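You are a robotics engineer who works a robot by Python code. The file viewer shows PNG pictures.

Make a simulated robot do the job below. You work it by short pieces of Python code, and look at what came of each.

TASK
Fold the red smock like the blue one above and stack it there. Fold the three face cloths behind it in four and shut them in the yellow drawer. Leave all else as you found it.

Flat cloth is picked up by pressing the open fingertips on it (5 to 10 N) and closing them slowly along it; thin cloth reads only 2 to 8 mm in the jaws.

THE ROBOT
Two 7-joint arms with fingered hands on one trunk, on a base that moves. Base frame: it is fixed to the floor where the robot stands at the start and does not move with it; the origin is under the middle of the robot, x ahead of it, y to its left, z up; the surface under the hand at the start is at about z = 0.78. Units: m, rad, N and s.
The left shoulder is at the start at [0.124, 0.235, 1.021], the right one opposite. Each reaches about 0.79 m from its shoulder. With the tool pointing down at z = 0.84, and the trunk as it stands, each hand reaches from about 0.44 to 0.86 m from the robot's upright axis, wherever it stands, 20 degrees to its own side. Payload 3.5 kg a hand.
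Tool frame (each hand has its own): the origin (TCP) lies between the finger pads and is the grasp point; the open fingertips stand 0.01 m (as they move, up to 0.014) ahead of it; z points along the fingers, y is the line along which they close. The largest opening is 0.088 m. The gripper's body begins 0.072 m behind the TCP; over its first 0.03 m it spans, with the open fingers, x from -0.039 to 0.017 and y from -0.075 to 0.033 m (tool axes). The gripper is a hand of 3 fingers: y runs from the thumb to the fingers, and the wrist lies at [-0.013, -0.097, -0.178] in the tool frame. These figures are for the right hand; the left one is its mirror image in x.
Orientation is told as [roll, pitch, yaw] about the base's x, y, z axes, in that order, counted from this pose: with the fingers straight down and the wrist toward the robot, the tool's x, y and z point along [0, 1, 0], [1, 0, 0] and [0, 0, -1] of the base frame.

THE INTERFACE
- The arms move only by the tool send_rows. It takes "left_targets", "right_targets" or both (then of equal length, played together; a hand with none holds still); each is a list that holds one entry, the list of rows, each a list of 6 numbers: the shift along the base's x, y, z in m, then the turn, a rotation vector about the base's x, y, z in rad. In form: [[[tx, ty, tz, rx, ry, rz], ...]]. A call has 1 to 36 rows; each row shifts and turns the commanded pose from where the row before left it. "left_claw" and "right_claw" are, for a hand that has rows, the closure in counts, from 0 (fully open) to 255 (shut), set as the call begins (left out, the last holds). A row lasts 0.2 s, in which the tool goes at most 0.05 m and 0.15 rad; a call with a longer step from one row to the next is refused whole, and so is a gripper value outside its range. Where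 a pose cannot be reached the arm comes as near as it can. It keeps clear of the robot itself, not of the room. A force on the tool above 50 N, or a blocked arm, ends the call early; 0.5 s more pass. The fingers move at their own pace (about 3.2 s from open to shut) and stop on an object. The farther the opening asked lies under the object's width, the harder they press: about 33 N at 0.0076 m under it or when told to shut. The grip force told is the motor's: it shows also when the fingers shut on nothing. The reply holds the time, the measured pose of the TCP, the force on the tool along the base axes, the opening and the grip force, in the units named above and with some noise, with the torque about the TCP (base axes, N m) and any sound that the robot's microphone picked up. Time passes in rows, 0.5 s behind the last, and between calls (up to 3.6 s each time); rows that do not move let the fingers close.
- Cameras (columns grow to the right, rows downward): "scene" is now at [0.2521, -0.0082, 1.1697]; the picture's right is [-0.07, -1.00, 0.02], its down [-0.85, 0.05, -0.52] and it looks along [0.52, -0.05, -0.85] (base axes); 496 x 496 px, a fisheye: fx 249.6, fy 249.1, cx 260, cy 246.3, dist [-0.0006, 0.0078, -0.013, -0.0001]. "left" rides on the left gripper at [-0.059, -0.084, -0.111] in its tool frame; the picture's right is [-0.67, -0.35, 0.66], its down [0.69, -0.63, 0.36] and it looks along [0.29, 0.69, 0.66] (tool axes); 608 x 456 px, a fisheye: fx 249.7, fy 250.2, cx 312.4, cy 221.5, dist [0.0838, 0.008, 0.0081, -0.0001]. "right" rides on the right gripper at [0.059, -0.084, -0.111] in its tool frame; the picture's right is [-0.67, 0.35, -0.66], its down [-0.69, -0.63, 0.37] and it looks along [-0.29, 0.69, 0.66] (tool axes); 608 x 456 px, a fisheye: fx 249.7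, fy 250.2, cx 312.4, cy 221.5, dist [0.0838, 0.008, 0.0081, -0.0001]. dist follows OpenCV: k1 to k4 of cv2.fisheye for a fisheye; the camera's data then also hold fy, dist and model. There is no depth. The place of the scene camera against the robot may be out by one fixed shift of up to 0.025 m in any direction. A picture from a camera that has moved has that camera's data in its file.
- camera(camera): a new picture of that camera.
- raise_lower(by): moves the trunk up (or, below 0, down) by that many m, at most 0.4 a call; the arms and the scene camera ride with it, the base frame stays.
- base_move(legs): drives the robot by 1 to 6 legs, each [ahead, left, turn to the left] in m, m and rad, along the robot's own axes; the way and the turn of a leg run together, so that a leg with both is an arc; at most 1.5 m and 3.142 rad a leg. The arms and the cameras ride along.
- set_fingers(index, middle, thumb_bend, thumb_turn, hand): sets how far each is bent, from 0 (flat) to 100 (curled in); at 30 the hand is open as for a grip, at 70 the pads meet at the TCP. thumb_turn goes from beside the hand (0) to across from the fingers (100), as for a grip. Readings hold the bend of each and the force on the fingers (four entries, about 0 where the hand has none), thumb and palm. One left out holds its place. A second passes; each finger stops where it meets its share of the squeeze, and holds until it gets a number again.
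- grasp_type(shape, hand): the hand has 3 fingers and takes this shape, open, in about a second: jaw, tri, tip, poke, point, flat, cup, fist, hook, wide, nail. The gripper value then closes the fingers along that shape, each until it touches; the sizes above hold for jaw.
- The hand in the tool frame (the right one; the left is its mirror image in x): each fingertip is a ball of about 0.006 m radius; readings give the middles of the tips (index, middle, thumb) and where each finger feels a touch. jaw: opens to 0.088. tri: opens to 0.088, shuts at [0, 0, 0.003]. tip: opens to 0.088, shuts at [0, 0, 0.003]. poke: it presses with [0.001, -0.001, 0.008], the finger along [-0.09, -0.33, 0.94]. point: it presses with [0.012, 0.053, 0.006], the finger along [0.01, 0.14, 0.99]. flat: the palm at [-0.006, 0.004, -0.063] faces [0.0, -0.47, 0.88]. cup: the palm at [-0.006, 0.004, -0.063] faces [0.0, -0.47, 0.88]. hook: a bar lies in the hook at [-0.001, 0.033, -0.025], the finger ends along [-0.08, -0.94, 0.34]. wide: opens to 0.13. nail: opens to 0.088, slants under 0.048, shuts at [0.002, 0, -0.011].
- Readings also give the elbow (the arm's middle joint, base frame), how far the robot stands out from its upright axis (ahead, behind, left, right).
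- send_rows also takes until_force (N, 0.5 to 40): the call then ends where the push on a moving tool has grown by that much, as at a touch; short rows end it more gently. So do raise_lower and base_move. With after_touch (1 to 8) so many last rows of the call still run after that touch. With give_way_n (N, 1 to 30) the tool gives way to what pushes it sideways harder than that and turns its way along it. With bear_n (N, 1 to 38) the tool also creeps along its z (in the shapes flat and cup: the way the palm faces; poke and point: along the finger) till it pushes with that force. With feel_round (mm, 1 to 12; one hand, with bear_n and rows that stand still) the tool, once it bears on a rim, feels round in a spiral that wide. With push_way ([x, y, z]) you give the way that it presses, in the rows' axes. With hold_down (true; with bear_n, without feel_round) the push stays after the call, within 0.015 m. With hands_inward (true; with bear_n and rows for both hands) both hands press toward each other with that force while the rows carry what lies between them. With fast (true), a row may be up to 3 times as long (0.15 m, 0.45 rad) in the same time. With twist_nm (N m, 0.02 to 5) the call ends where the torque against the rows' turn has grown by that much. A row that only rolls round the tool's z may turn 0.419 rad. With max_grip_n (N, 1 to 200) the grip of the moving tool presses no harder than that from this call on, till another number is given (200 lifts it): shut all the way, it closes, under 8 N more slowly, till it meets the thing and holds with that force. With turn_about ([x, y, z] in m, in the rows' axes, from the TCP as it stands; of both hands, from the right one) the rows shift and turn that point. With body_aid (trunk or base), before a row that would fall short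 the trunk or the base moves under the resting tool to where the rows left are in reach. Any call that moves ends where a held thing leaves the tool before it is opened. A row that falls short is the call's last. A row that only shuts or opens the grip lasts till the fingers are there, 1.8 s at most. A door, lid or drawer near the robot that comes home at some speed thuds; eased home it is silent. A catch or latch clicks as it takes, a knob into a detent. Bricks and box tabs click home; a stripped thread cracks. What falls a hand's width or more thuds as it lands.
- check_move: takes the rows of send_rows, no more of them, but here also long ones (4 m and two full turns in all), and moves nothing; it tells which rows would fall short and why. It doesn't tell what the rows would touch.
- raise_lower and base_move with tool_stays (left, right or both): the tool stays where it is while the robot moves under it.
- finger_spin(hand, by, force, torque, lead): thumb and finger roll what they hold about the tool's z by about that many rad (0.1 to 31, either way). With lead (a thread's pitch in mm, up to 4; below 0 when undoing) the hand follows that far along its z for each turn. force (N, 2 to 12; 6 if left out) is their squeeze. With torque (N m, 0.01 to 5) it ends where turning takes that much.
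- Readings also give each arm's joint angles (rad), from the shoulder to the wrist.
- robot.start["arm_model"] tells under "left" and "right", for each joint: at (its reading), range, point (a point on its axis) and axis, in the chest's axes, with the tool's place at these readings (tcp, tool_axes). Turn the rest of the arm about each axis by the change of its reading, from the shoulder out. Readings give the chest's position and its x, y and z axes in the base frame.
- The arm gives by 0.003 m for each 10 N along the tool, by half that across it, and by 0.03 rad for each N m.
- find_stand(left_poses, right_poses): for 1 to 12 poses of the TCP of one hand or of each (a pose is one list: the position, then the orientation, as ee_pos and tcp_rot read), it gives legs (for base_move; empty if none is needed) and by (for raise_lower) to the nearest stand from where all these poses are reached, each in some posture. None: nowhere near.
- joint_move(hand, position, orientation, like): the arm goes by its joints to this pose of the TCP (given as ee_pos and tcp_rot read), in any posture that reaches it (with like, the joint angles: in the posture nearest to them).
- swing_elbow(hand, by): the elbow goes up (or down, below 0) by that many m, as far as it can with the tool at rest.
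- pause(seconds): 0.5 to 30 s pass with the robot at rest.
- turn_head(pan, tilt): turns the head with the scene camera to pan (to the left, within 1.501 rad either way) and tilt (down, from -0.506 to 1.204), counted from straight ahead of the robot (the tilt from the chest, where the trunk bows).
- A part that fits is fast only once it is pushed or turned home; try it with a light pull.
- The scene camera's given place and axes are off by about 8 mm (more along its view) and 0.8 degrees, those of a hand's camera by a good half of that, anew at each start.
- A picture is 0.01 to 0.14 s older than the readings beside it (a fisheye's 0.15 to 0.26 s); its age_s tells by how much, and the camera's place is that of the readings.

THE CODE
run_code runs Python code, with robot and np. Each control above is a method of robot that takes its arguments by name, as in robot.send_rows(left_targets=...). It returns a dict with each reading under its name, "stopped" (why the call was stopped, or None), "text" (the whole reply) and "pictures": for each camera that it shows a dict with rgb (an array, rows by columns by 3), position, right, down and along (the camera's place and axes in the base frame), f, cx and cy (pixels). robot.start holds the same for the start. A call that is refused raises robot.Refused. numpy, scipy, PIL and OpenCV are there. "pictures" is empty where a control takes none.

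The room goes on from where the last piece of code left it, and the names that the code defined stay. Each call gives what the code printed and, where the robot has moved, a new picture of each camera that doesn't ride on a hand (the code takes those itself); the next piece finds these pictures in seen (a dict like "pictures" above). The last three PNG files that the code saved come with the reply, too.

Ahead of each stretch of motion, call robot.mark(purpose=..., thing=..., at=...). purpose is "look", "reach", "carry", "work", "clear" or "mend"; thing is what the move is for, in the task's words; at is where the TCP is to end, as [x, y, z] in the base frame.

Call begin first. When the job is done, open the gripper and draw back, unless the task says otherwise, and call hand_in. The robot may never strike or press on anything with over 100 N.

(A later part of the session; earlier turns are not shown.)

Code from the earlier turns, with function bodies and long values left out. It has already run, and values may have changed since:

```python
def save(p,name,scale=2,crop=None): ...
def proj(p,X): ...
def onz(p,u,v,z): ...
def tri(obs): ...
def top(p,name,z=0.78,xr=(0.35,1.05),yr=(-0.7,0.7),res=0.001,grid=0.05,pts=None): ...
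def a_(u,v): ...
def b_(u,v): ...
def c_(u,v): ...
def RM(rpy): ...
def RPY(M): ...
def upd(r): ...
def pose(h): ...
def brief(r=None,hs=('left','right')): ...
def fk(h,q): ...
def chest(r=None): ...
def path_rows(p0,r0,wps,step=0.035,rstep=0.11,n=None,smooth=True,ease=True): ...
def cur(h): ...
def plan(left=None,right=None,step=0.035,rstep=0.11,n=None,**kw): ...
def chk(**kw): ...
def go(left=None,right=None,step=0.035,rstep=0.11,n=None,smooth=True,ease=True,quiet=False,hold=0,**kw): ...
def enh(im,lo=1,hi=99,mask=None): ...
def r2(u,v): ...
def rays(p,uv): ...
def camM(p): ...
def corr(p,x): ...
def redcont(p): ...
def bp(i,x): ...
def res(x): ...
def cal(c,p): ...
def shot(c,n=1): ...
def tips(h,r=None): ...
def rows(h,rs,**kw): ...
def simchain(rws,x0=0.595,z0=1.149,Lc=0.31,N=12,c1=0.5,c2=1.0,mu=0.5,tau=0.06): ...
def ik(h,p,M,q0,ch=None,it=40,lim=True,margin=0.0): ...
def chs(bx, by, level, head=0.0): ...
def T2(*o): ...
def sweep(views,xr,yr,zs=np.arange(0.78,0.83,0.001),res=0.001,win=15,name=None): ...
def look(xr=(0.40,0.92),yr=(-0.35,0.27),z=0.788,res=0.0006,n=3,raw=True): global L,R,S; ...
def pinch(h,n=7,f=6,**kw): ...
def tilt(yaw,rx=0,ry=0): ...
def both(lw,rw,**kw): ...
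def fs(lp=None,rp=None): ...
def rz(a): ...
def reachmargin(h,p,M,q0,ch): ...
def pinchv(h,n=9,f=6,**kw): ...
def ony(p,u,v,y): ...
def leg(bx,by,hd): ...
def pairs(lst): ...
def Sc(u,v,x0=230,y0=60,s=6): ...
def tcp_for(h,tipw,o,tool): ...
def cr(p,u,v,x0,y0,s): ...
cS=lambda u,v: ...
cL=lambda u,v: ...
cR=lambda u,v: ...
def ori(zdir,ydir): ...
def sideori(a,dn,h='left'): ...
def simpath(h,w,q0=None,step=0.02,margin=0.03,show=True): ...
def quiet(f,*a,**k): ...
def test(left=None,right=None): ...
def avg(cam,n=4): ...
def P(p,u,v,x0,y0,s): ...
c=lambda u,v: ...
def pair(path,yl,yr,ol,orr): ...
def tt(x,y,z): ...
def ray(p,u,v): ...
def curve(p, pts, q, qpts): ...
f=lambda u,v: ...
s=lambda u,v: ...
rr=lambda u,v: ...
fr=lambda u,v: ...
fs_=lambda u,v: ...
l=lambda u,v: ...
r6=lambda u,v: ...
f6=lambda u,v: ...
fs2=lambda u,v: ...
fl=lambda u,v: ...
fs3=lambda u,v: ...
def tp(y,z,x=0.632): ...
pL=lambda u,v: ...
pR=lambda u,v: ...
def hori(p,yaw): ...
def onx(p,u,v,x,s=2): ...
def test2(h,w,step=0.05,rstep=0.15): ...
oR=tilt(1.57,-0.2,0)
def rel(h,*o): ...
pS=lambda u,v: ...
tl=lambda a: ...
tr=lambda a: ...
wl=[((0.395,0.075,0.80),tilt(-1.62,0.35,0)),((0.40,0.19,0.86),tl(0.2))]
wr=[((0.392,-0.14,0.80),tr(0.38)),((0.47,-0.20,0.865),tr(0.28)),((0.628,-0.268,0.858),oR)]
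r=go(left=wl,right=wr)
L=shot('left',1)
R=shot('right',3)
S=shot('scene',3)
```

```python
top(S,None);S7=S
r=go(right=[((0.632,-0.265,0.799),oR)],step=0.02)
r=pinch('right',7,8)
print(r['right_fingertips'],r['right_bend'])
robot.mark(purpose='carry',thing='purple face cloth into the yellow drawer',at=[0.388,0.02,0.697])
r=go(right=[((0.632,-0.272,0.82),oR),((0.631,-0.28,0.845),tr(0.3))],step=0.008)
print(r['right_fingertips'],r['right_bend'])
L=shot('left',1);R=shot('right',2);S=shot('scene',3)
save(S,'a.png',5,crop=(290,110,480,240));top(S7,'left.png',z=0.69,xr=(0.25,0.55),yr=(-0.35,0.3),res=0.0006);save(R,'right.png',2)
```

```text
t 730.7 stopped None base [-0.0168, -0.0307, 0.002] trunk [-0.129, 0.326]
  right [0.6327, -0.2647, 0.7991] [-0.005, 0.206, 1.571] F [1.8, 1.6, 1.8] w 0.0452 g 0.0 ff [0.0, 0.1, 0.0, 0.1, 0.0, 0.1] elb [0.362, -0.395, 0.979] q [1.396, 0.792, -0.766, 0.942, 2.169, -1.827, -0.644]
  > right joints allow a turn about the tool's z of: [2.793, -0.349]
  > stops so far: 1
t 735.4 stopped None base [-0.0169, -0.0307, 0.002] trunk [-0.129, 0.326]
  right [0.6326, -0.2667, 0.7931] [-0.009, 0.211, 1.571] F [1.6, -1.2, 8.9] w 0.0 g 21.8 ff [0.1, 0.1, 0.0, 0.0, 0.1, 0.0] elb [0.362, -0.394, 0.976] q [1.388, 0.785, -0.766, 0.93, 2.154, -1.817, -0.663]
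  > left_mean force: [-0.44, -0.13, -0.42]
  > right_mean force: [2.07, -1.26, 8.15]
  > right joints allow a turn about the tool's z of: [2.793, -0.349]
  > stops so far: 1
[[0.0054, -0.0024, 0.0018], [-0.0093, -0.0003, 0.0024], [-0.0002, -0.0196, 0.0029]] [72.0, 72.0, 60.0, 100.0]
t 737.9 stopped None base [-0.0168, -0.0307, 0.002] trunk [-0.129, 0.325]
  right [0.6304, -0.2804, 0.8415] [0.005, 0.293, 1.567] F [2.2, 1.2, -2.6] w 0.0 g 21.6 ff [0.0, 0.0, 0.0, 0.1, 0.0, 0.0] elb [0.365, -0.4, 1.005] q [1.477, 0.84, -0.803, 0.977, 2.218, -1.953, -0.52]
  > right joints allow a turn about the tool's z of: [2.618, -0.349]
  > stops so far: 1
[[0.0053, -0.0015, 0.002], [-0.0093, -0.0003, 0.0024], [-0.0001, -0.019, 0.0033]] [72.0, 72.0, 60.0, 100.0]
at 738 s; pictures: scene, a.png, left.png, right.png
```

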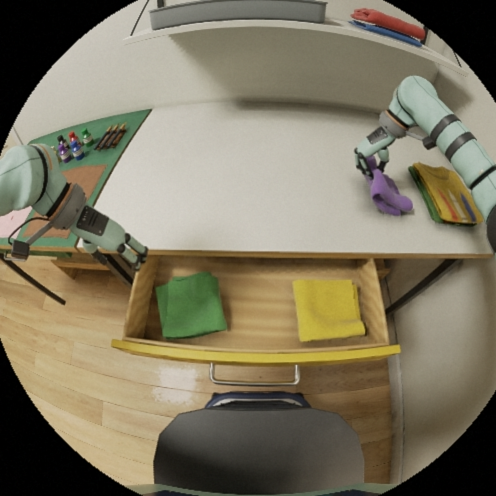

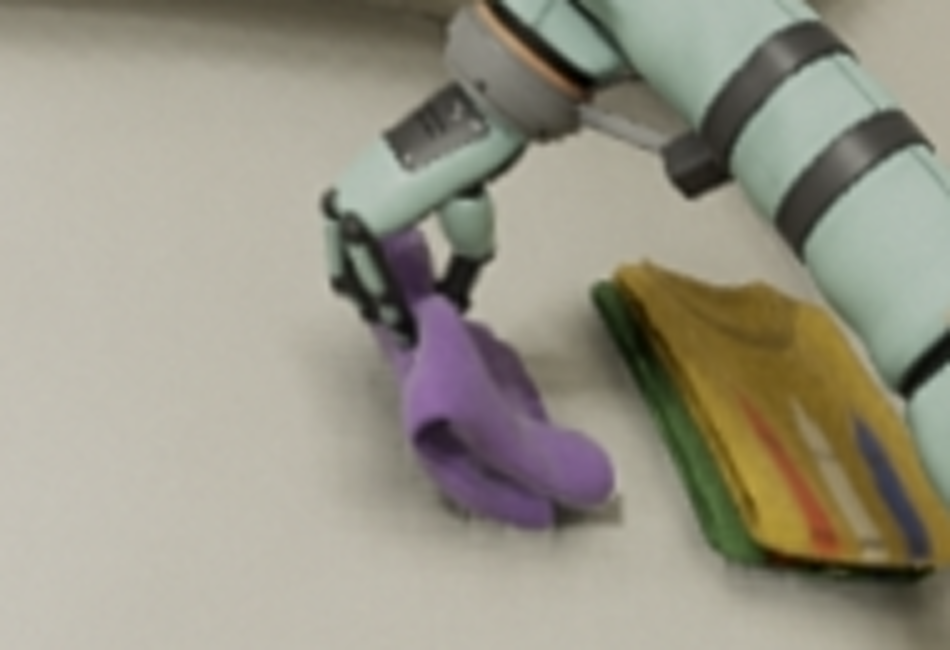

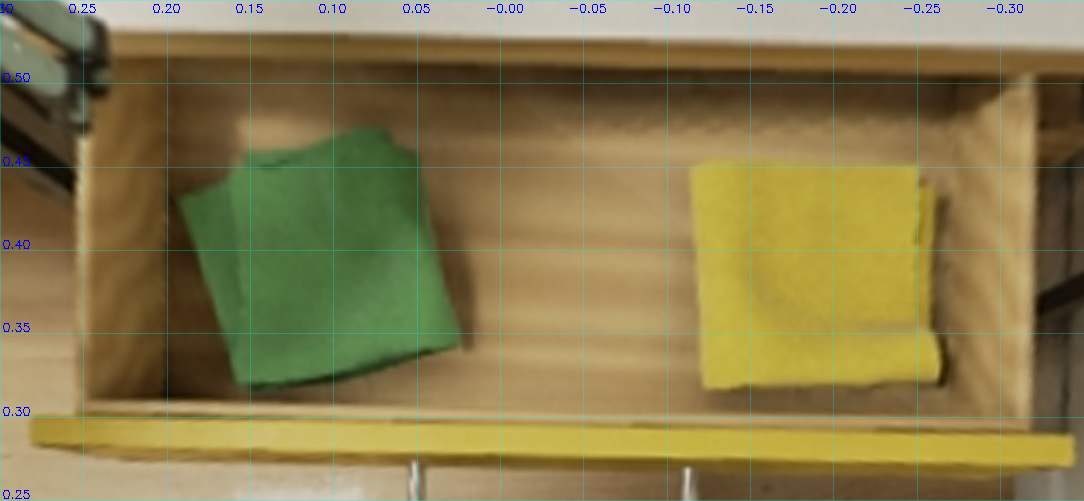

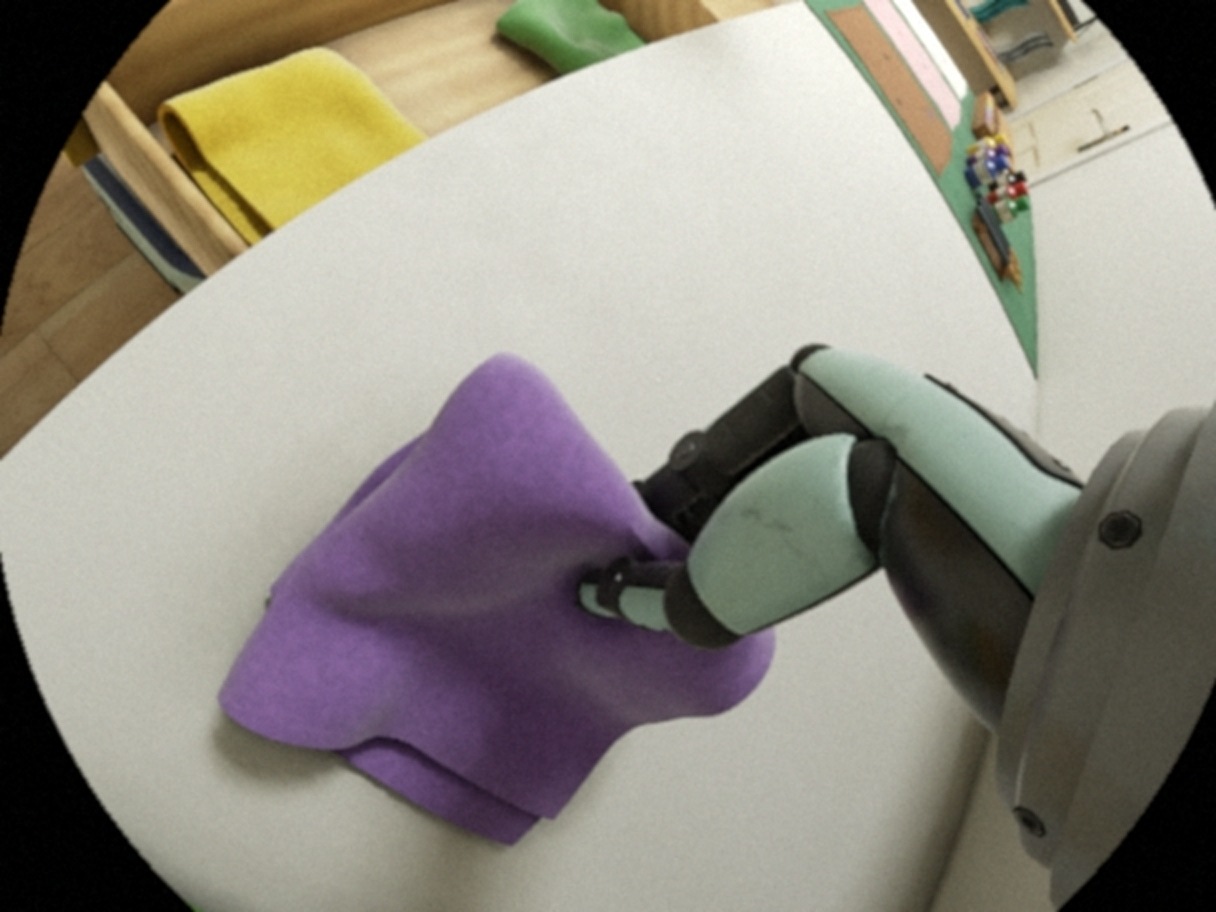

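```python
wr=[((0.625,-0.293,0.895),tr(0.38)),((0.59,-0.27,0.94),tr(0.42)),((0.47,-0.15,0.945),tr(0.42)),((0.39,-0.095,0.92),tr(0.4)),((0.385,-0.088,0.87),tr(0.4)),((0.385,-0.088,0.825),tr(0.4))]
test(right=wr)
r=go(right=wr,step=0.02)
print(r['right_fingertips'])
L=shot('left',1);R=shot('right',2);S=shot('scene',3)
save(S,'a.png',3,crop=(80,130,440,400));save(L,'left.png',2);save(R,'right.png',2)
```

```text
every row is in reach
right fingertips at the last pose, as now bent (base frame): [[0.379, -0.09, 0.824], [0.394, -0.09, 0.823], [0.384, -0.107, 0.83]]
right elbow zmin 0.994 ymin -0.427 ymax -0.392 end [ 0.368 -0.392  0.994] err 0.0002 q [ 1.47  0.82 -1.08  2.11  1.98 -1.75  0.53]
t 744.0 stopped None base [-0.0168, -0.0307, 0.002] trunk [-0.129, 0.325]
  right [0.3851, -0.0886, 0.8255] [0.004, 0.4, 1.573] F [0.7, -0.4, -1.4] w 0.0 g 21.8 ff [0.0, 0.0, 0.1, 0.0, 0.0, 0.1] elb [0.367, -0.394, 1.001] q [1.492, 0.829, -1.094, 2.119, 1.984, -1.728, 0.536]
  > right joints allow a turn about the tool's z of: [1.92, -1.222]
  > stops so far: 1
[[0.0053, -0.0015, 0.002], [-0.0093, -0.0003, 0.0024], [-0.0001, -0.019, 0.0033]]
at 745 s; pictures: scene, a.png, left.png, right.png
```

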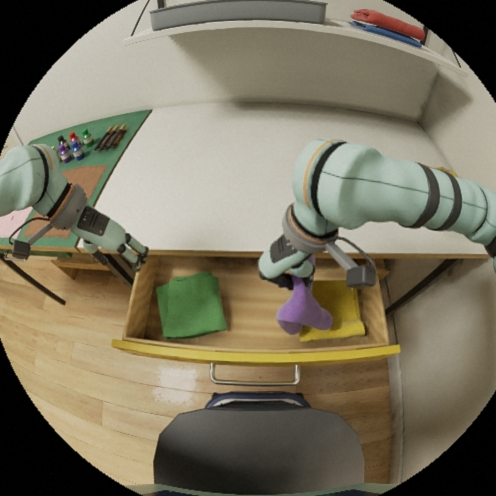

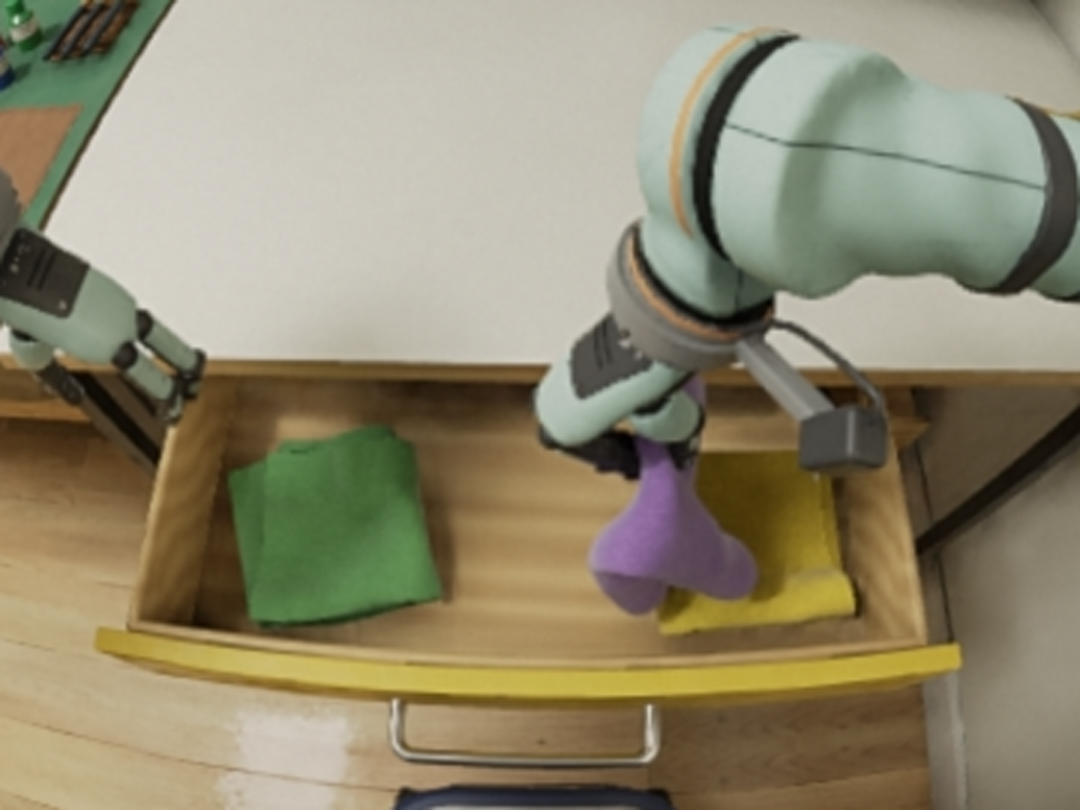

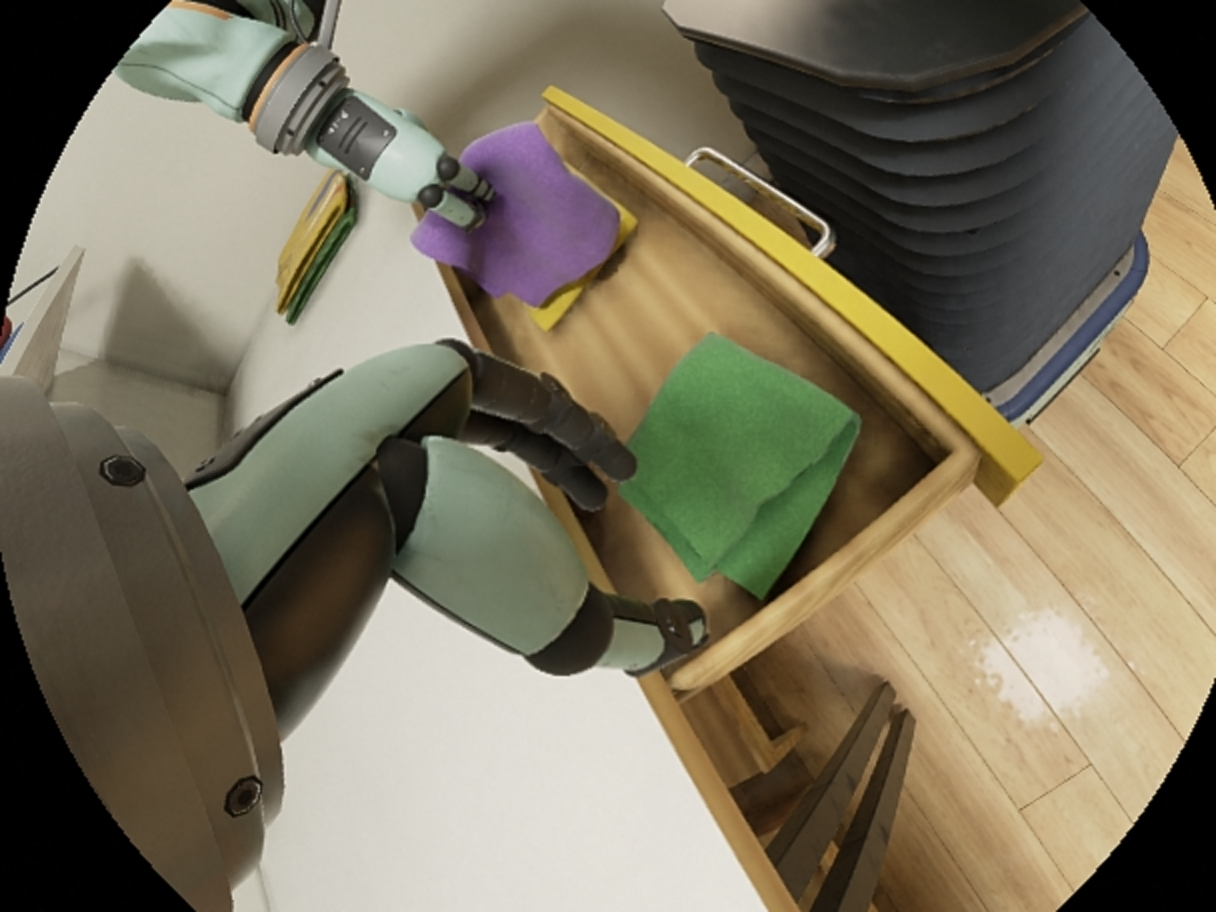

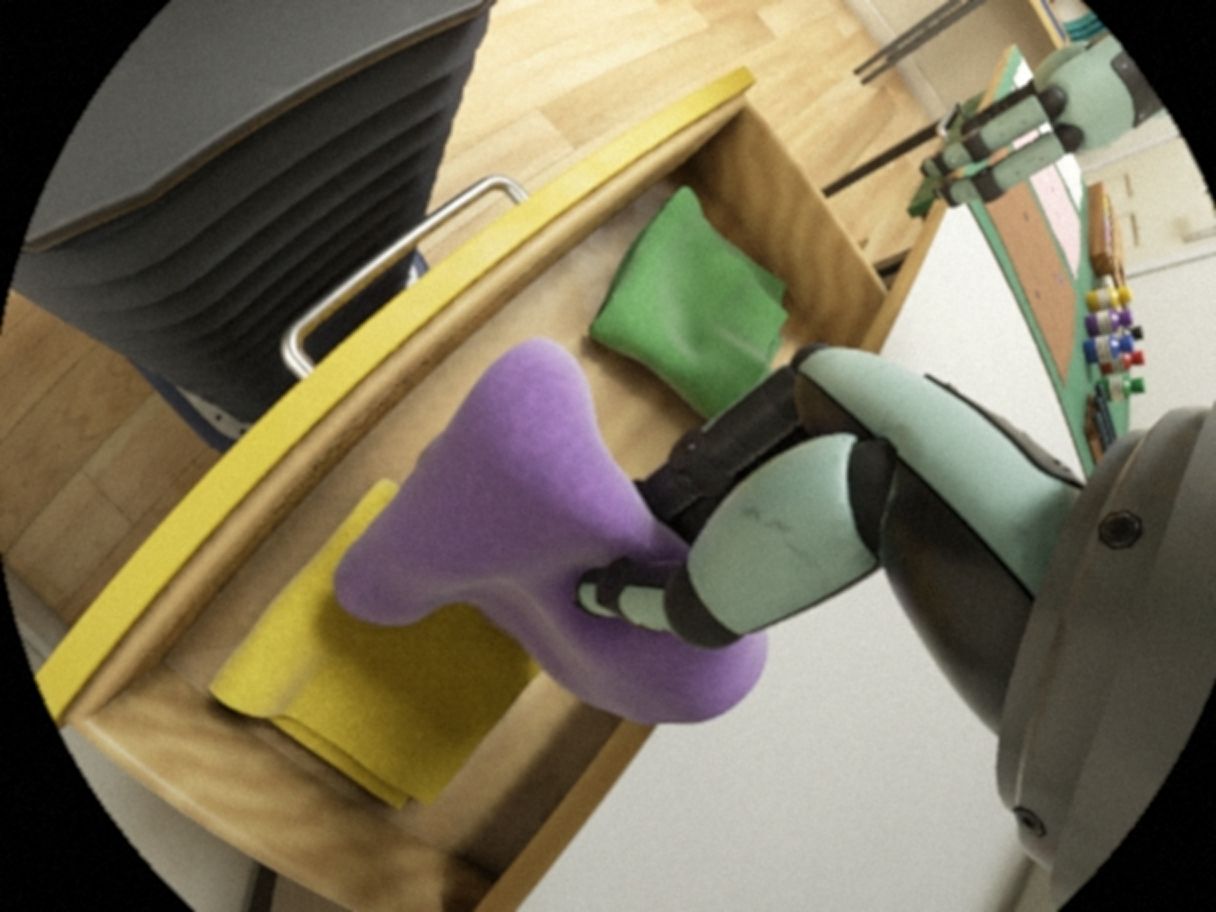

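```python
wr=[((0.386,-0.094,0.813),tr(0.42)),((0.387,-0.078,0.798),tr(0.45)),((0.388,-0.043,0.779),tr(0.48)),((0.389,-0.01,0.75),tr(0.48)),((0.39,0.007,0.72),tr(0.45)),((0.39,0.011,0.702),tr(0.4))]
test(right=wr)
r=go(right=wr,step=0.012)
L=shot('left',1);R=shot('right',2);S=shot('scene',3)
save(S,'a.png',3,crop=(80,130,440,400));save(L,'left.png',2);save(R,'right.png',2)
```

```text
every row is in reach
right fingertips at the last pose, as now bent (base frame): [[0.385, 0.009, 0.701], [0.4, 0.009, 0.699], [0.39, -0.007, 0.706]]
right elbow zmin 0.910 ymin -0.391 ymax -0.293 end [ 0.365 -0.294  0.91 ] err 0.0003 q [ 1.34  0.42 -1.23  1.73  1.6  -1.61  0.44]
t 748.5 stopped None base [-0.0168, -0.0307, 0.002] trunk [-0.129, 0.325]
  right [0.3904, 0.0121, 0.7022] [-0.007, 0.398, 1.567] F [2.1, -0.6, 1.3] w 0.0 g 21.8 ff [0.0, 0.0, 0.0, 0.0, 0.0, 0.0] elb [0.364, -0.295, 0.909] q [1.335, 0.419, -1.227, 1.745, 1.593, -1.625, 0.459]
  > right joints allow a turn about the tool's z of: [1.745, -1.745]
  > stops so far: 1
at 748 s; pictures: scene, a.png, left.png, right.png
```

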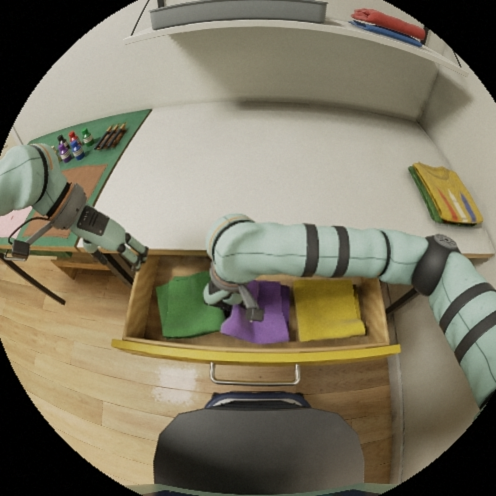

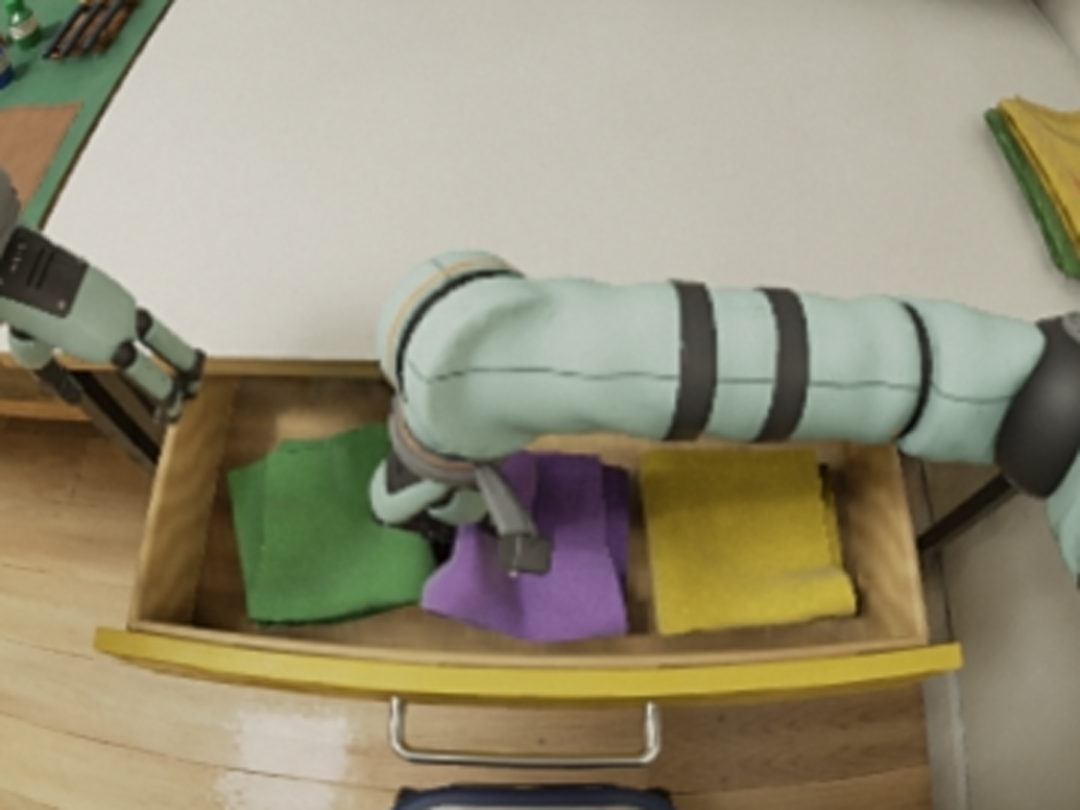

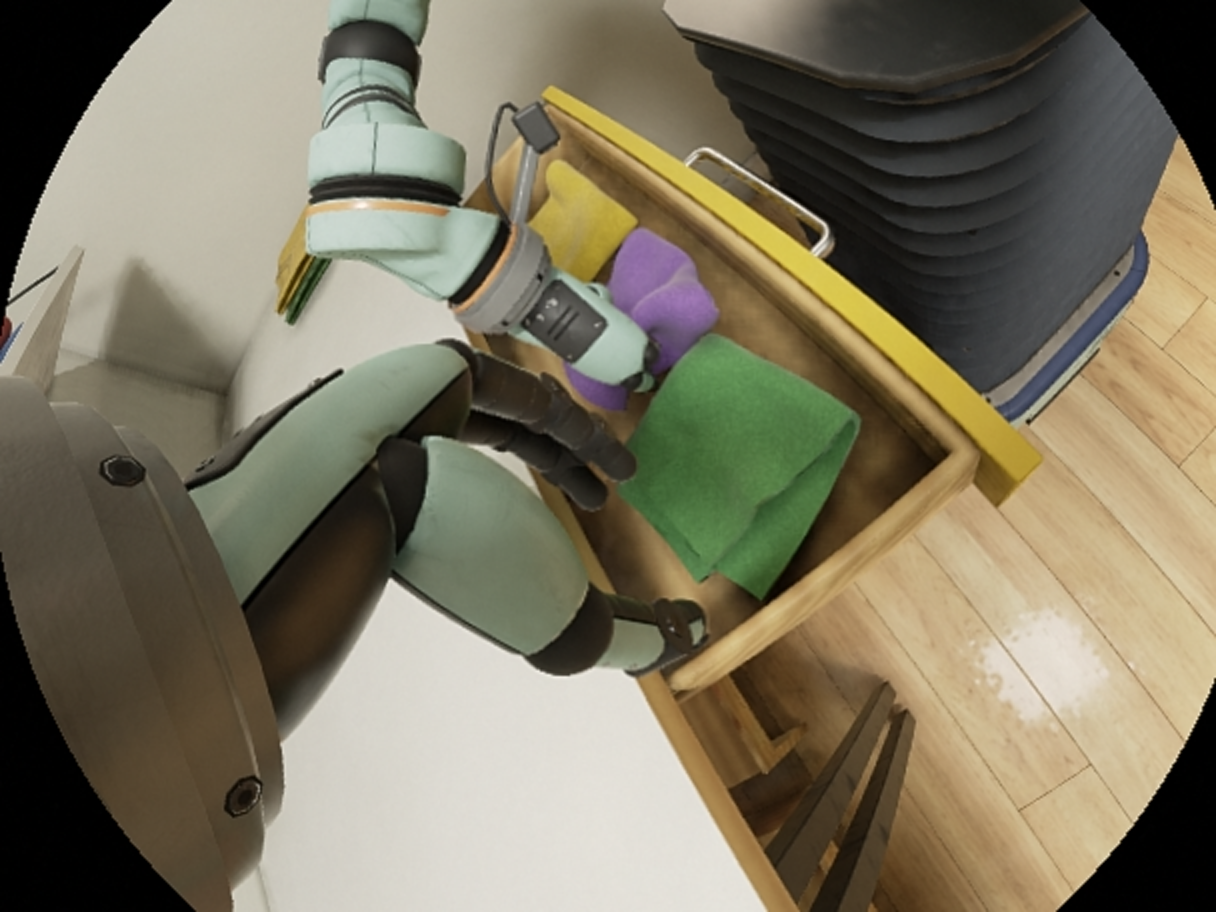

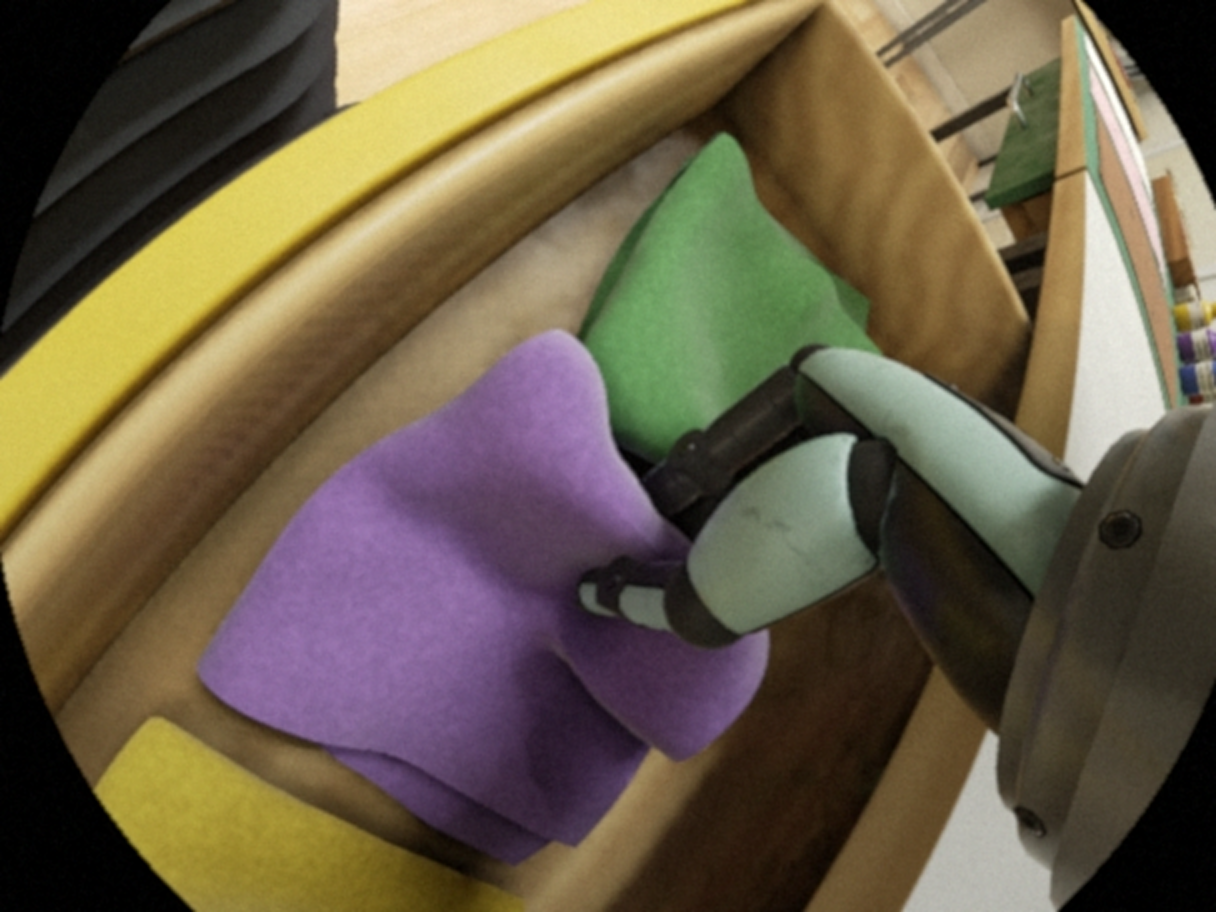

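```python
r=go(right=[((0.391,-0.001,0.699),tr(0.42))],step=0.006)
robot.mark(purpose='clear',thing='purple face cloth',at=[0.39,0.01,0.745])
r=rows('right',[[0,0,0.001,0,0,0]]*2+[[0,0.001,0.003,0,0,0]]*3+[[0,0.002,0.008,0,0,0]]*4,right_claw=150)
L=shot('left',1);R=shot('right',2);S=shot('scene',3)
save(S,'a.png',3,crop=(80,130,440,400));save(L,'left.png',2);save(R,'right.png',2)
```

```text
t 749.6 stopped None base [-0.0168, -0.0307, 0.002] trunk [-0.129, 0.325]
  right [0.3908, -0.0016, 0.6988] [0.007, 0.417, 1.572] F [2.3, 1.2, 2.3] w 0.0 g 22.1 ff [0.0, 0.0, 0.0, 0.0, 0.0, 0.0] elb [0.364, -0.304, 0.909] q [1.33, 0.449, -1.234, 1.759, 1.613, -1.632, 0.45]
  > right joints allow a turn about the tool's z of: [1.745, -1.745]
  > stops so far: 1
t 751.9 stopped None base [-0.0169, -0.0307, 0.002] trunk [-0.129, 0.325]
  right [0.3904, 0.0096, 0.7416] [0.007, 0.419, 1.573] F [2.2, 0.1, -0.8] w 0.037 g 0.0 ff [0.1, 0.0, 0.0, 0.0, 0.1, 0.0] elb [0.378, -0.294, 0.939] q [1.433, 0.447, -1.215, 1.789, 1.724, -1.684, 0.527]
  > right joints allow a turn about the tool's z of: [1.745, -1.571]
  > stops so far: 1
at 752 s; pictures: scene, a.png, left.png, right.png
```

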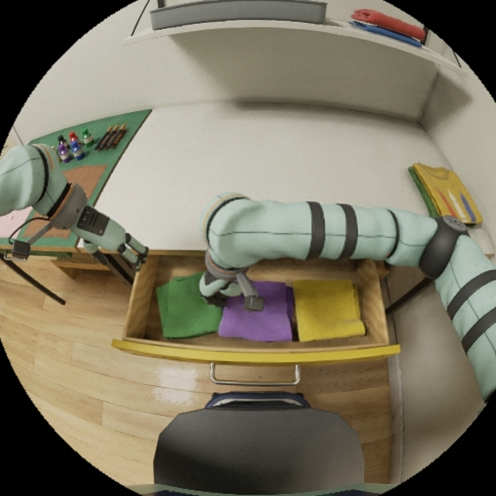

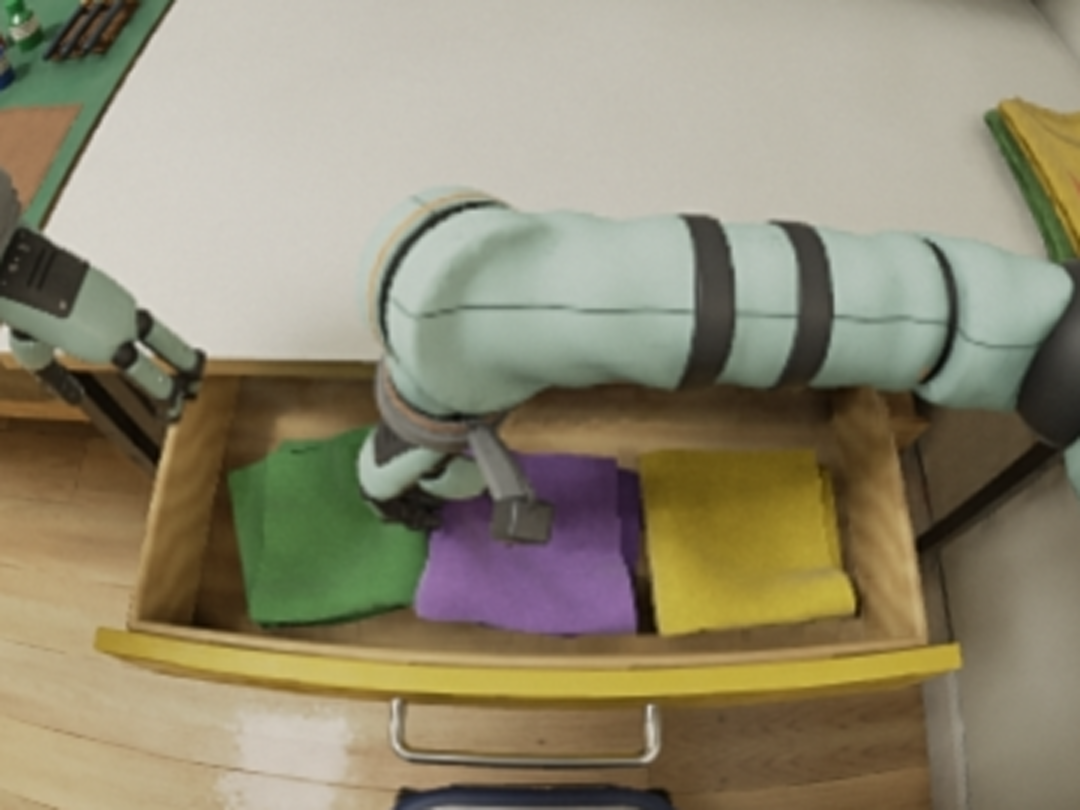

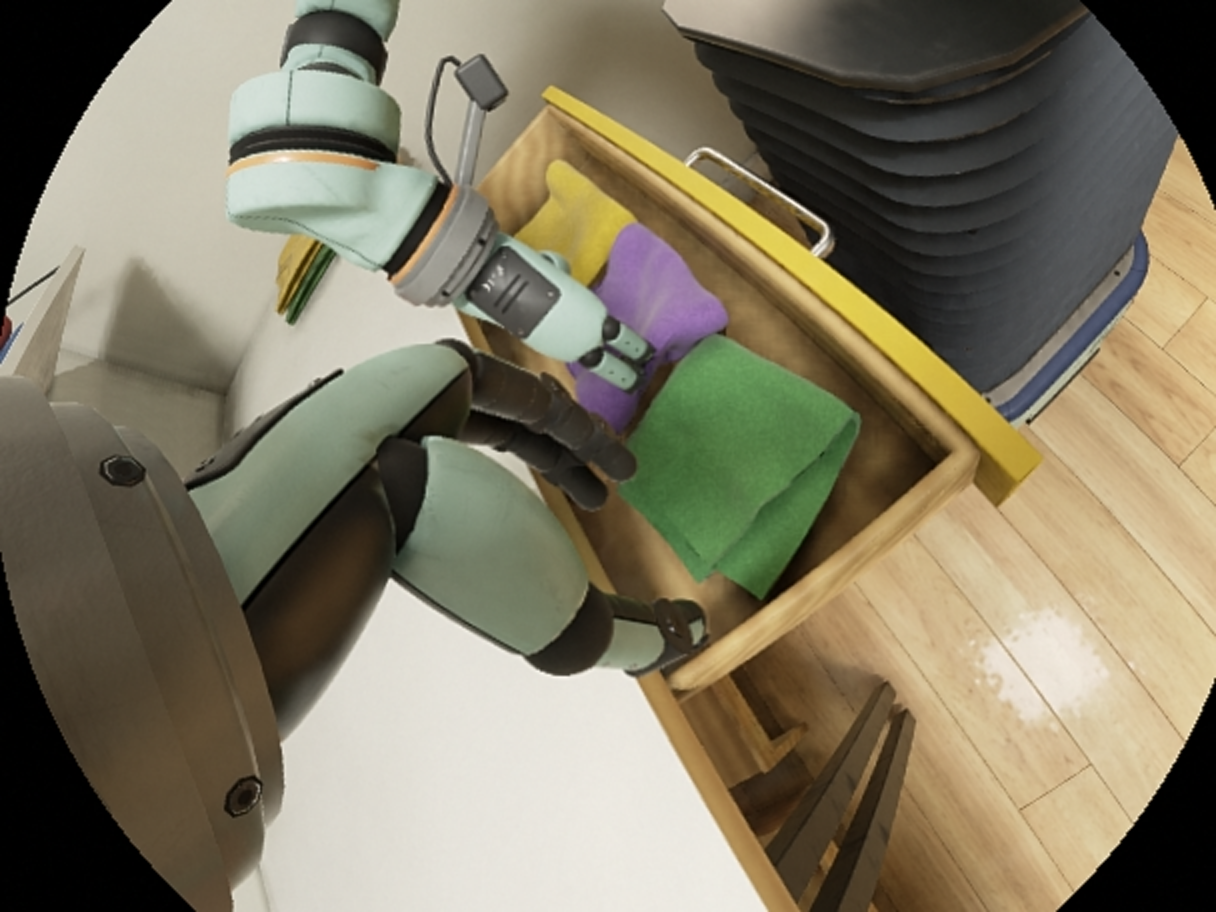

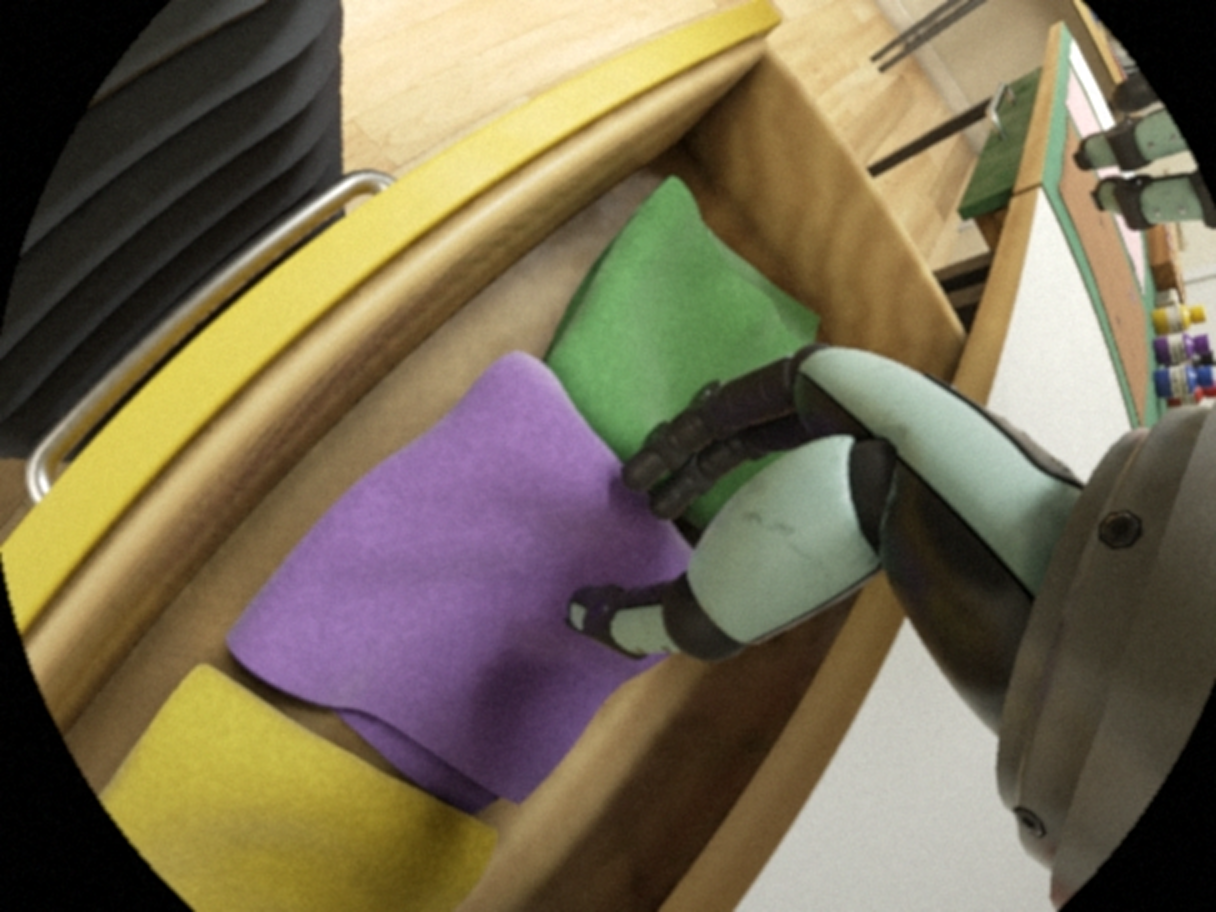

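```python
wr=[((0.395,-0.01,0.81),tr(0.36)),((0.45,-0.20,0.87),tr(0.2))]
test(right=wr)
robot.mark(purpose='clear',thing='purple face cloth',at=[0.45,-0.20,0.87])
r=go(right=wr,right_claw=125)
L=shot('left',2);R=shot('right',3);S=shot('scene',3)
save(S,'a.png',4,crop=(110,230,410,390));save(L,'left.png',2);save(R,'right.png',2)
```

```text
every row is in reach
right fingertips at the last pose, as now bent (base frame): [[0.445, -0.177, 0.862], [0.459, -0.177, 0.862], [0.45, -0.225, 0.873]]
right elbow zmin 0.944 ymin -0.488 ymax -0.298 end [ 0.298 -0.488  1.006] err 0.0003 q [ 1.25  1.17 -0.75  1.99  2.23 -1.67 -0.01]
t 754.7 stopped None base [-0.0169, -0.0307, 0.002] trunk [-0.129, 0.325]
  right [0.4505, -0.2008, 0.87] [-0.007, 0.206, 1.569] F [1.8, 1.7, 1.2] w 0.0432 g 0.0 ff [0.1, 0.0, 0.1, 0.0, 0.0, 0.0] elb [0.298, -0.491, 1.007] q [1.262, 1.175, -0.745, 2.009, 2.234, -1.67, 0.005]
  > right joints allow a turn about the tool's z of: [2.094, -0.873]
  > stops so far: 1
at 755 s; pictures: scene, a.png, left.png, right.png
```

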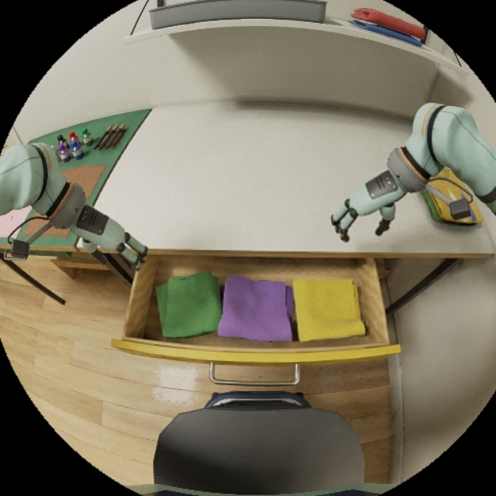

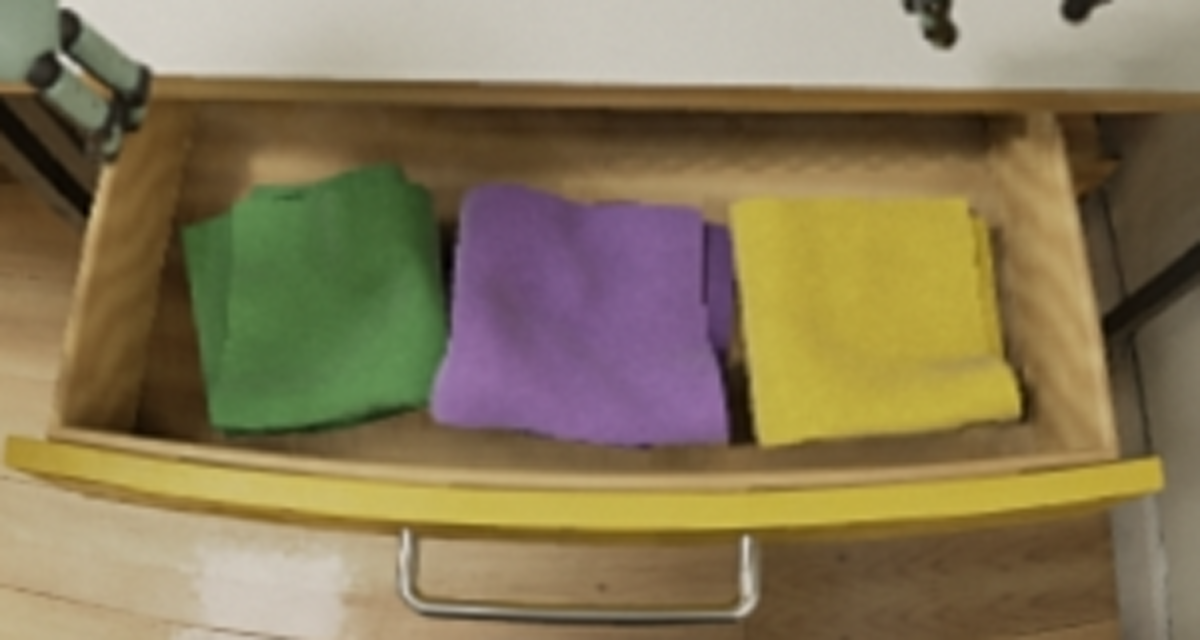

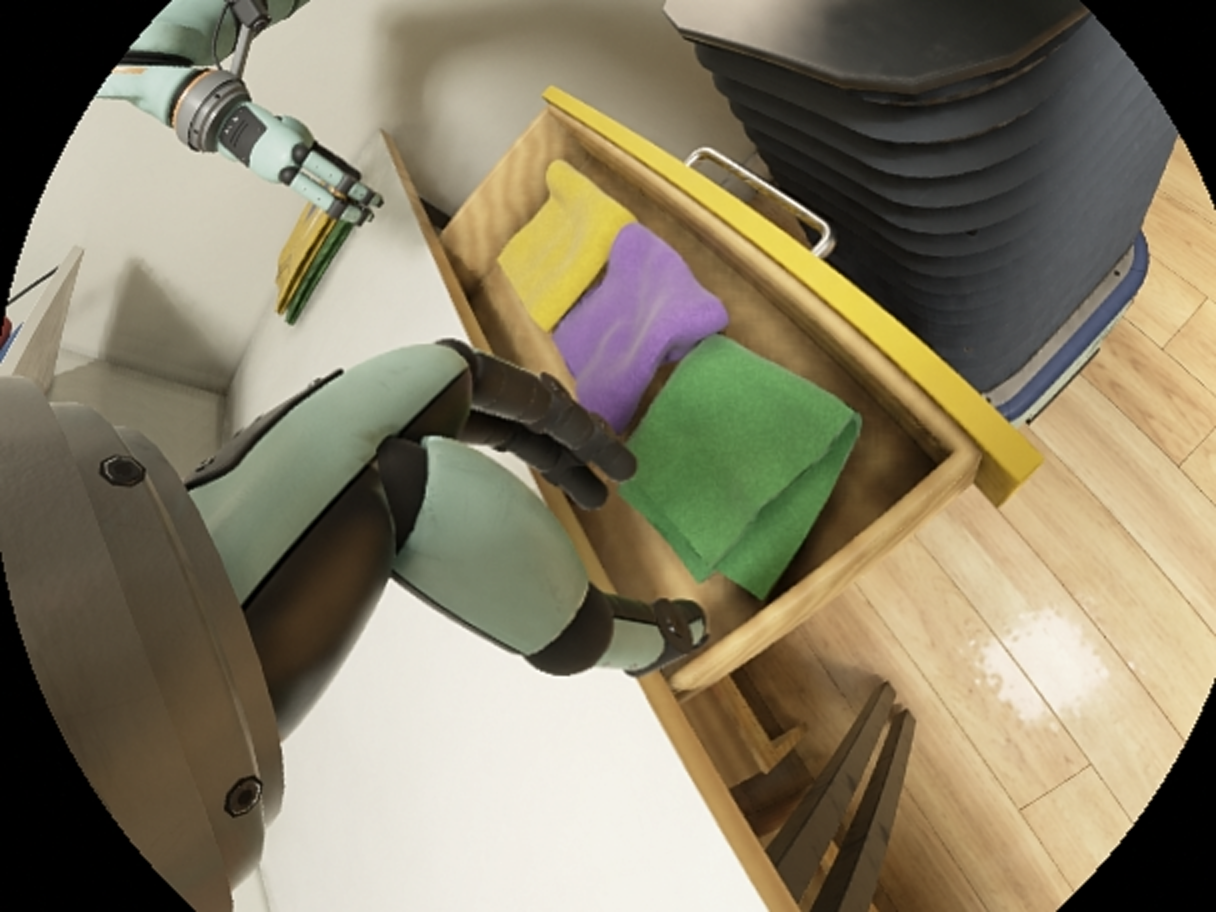

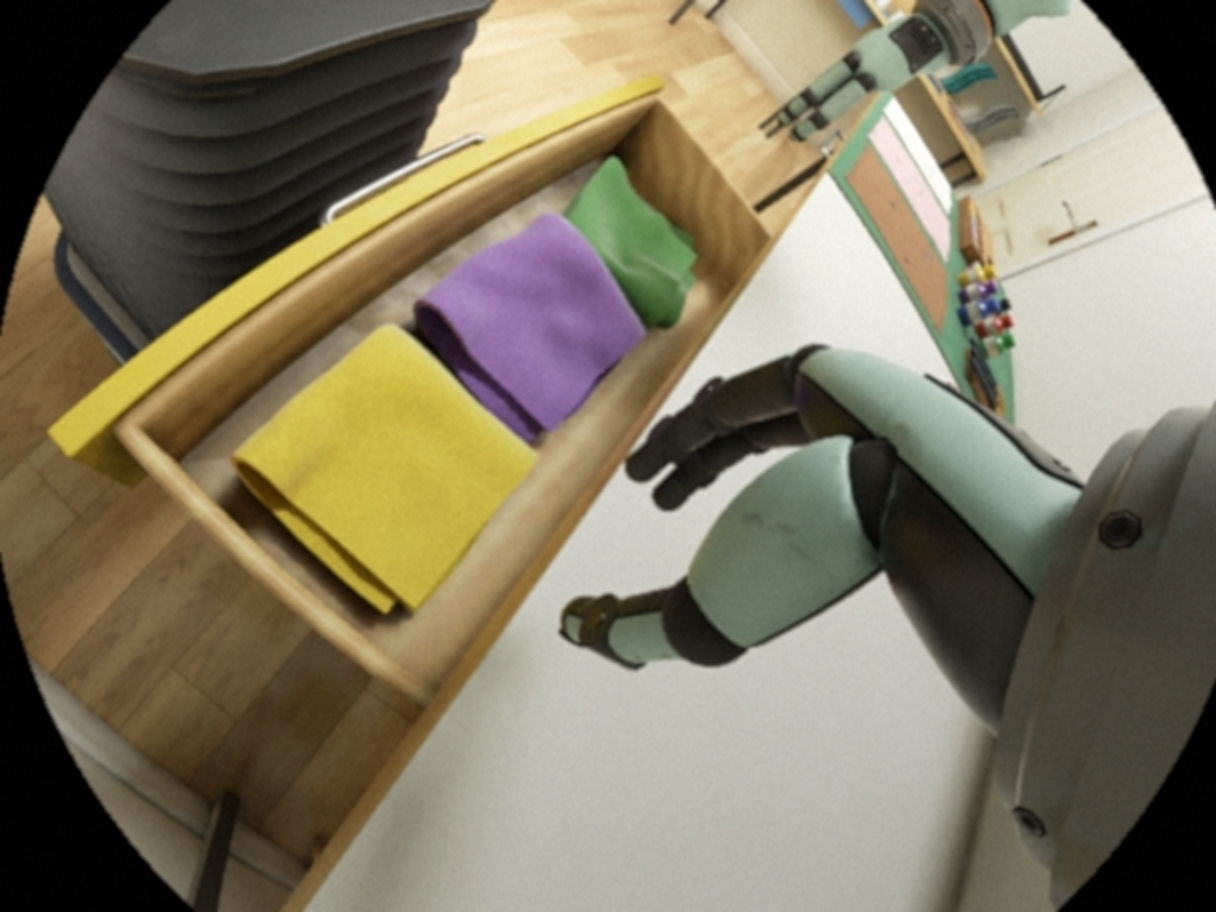

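```python
pS=lambda u,v:P(S,u,v,110,230,4)
print('yellow loop top',T2((L,556,162,2),(R,236,460,2)))
print('purple loop top',T2((L,630,225,2),(R,419,302,2)))
print('purple near closed',T2((L,725,318,2),(R,552,214,2)))
print('green near open',T2((L,858,415,2),(R,613,157,2)))
print('green lower far corner',T2((L,762,598,2),pS(183,229)))
print('green upper far corner',T2((L,712,573,2),pS(233,207)))
print('green 3rd corner',T2((L,698,582,2),pS(253,186)))
L=shot('left',5)
save(L,'left.png',7,crop=(300,160,440,310))
top(L,'right.png',z=0.685,xr=(0.28,0.52),yr=(-0.02,0.25),res=0.0003,grid=0.02)
top(S,'a.png',z=0.69,xr=(0.28,0.52),yr=(-0.3,0.25),res=0.0005,grid=0.05)
```

```text
yellow loop top (array([ 0.3257, -0.2479,  0.7167]), array([0.0043, 0.0043]))
purple loop top (array([ 0.3258, -0.101 ,  0.7053]), array([0.0032, 0.0032]))
purple near closed (array([0.3317, 0.0414, 0.7073]), array([0.0046, 0.0046]))
green near open (array([0.3187, 0.1554, 0.7096]), array([0.0055, 0.0055]))
green lower far corner (array([0.4308, 0.1932, 0.6841]), array([0.0012, 0.0012]))
green upper far corner (array([0.4448, 0.1619, 0.6902]), array([0.0005, 0.0005]))
green 3rd corner (array([0.4628, 0.1567, 0.6775]), array([0.0008, 0.0008]))
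at 755 s; pictures: left.png, right.png, a.png
```

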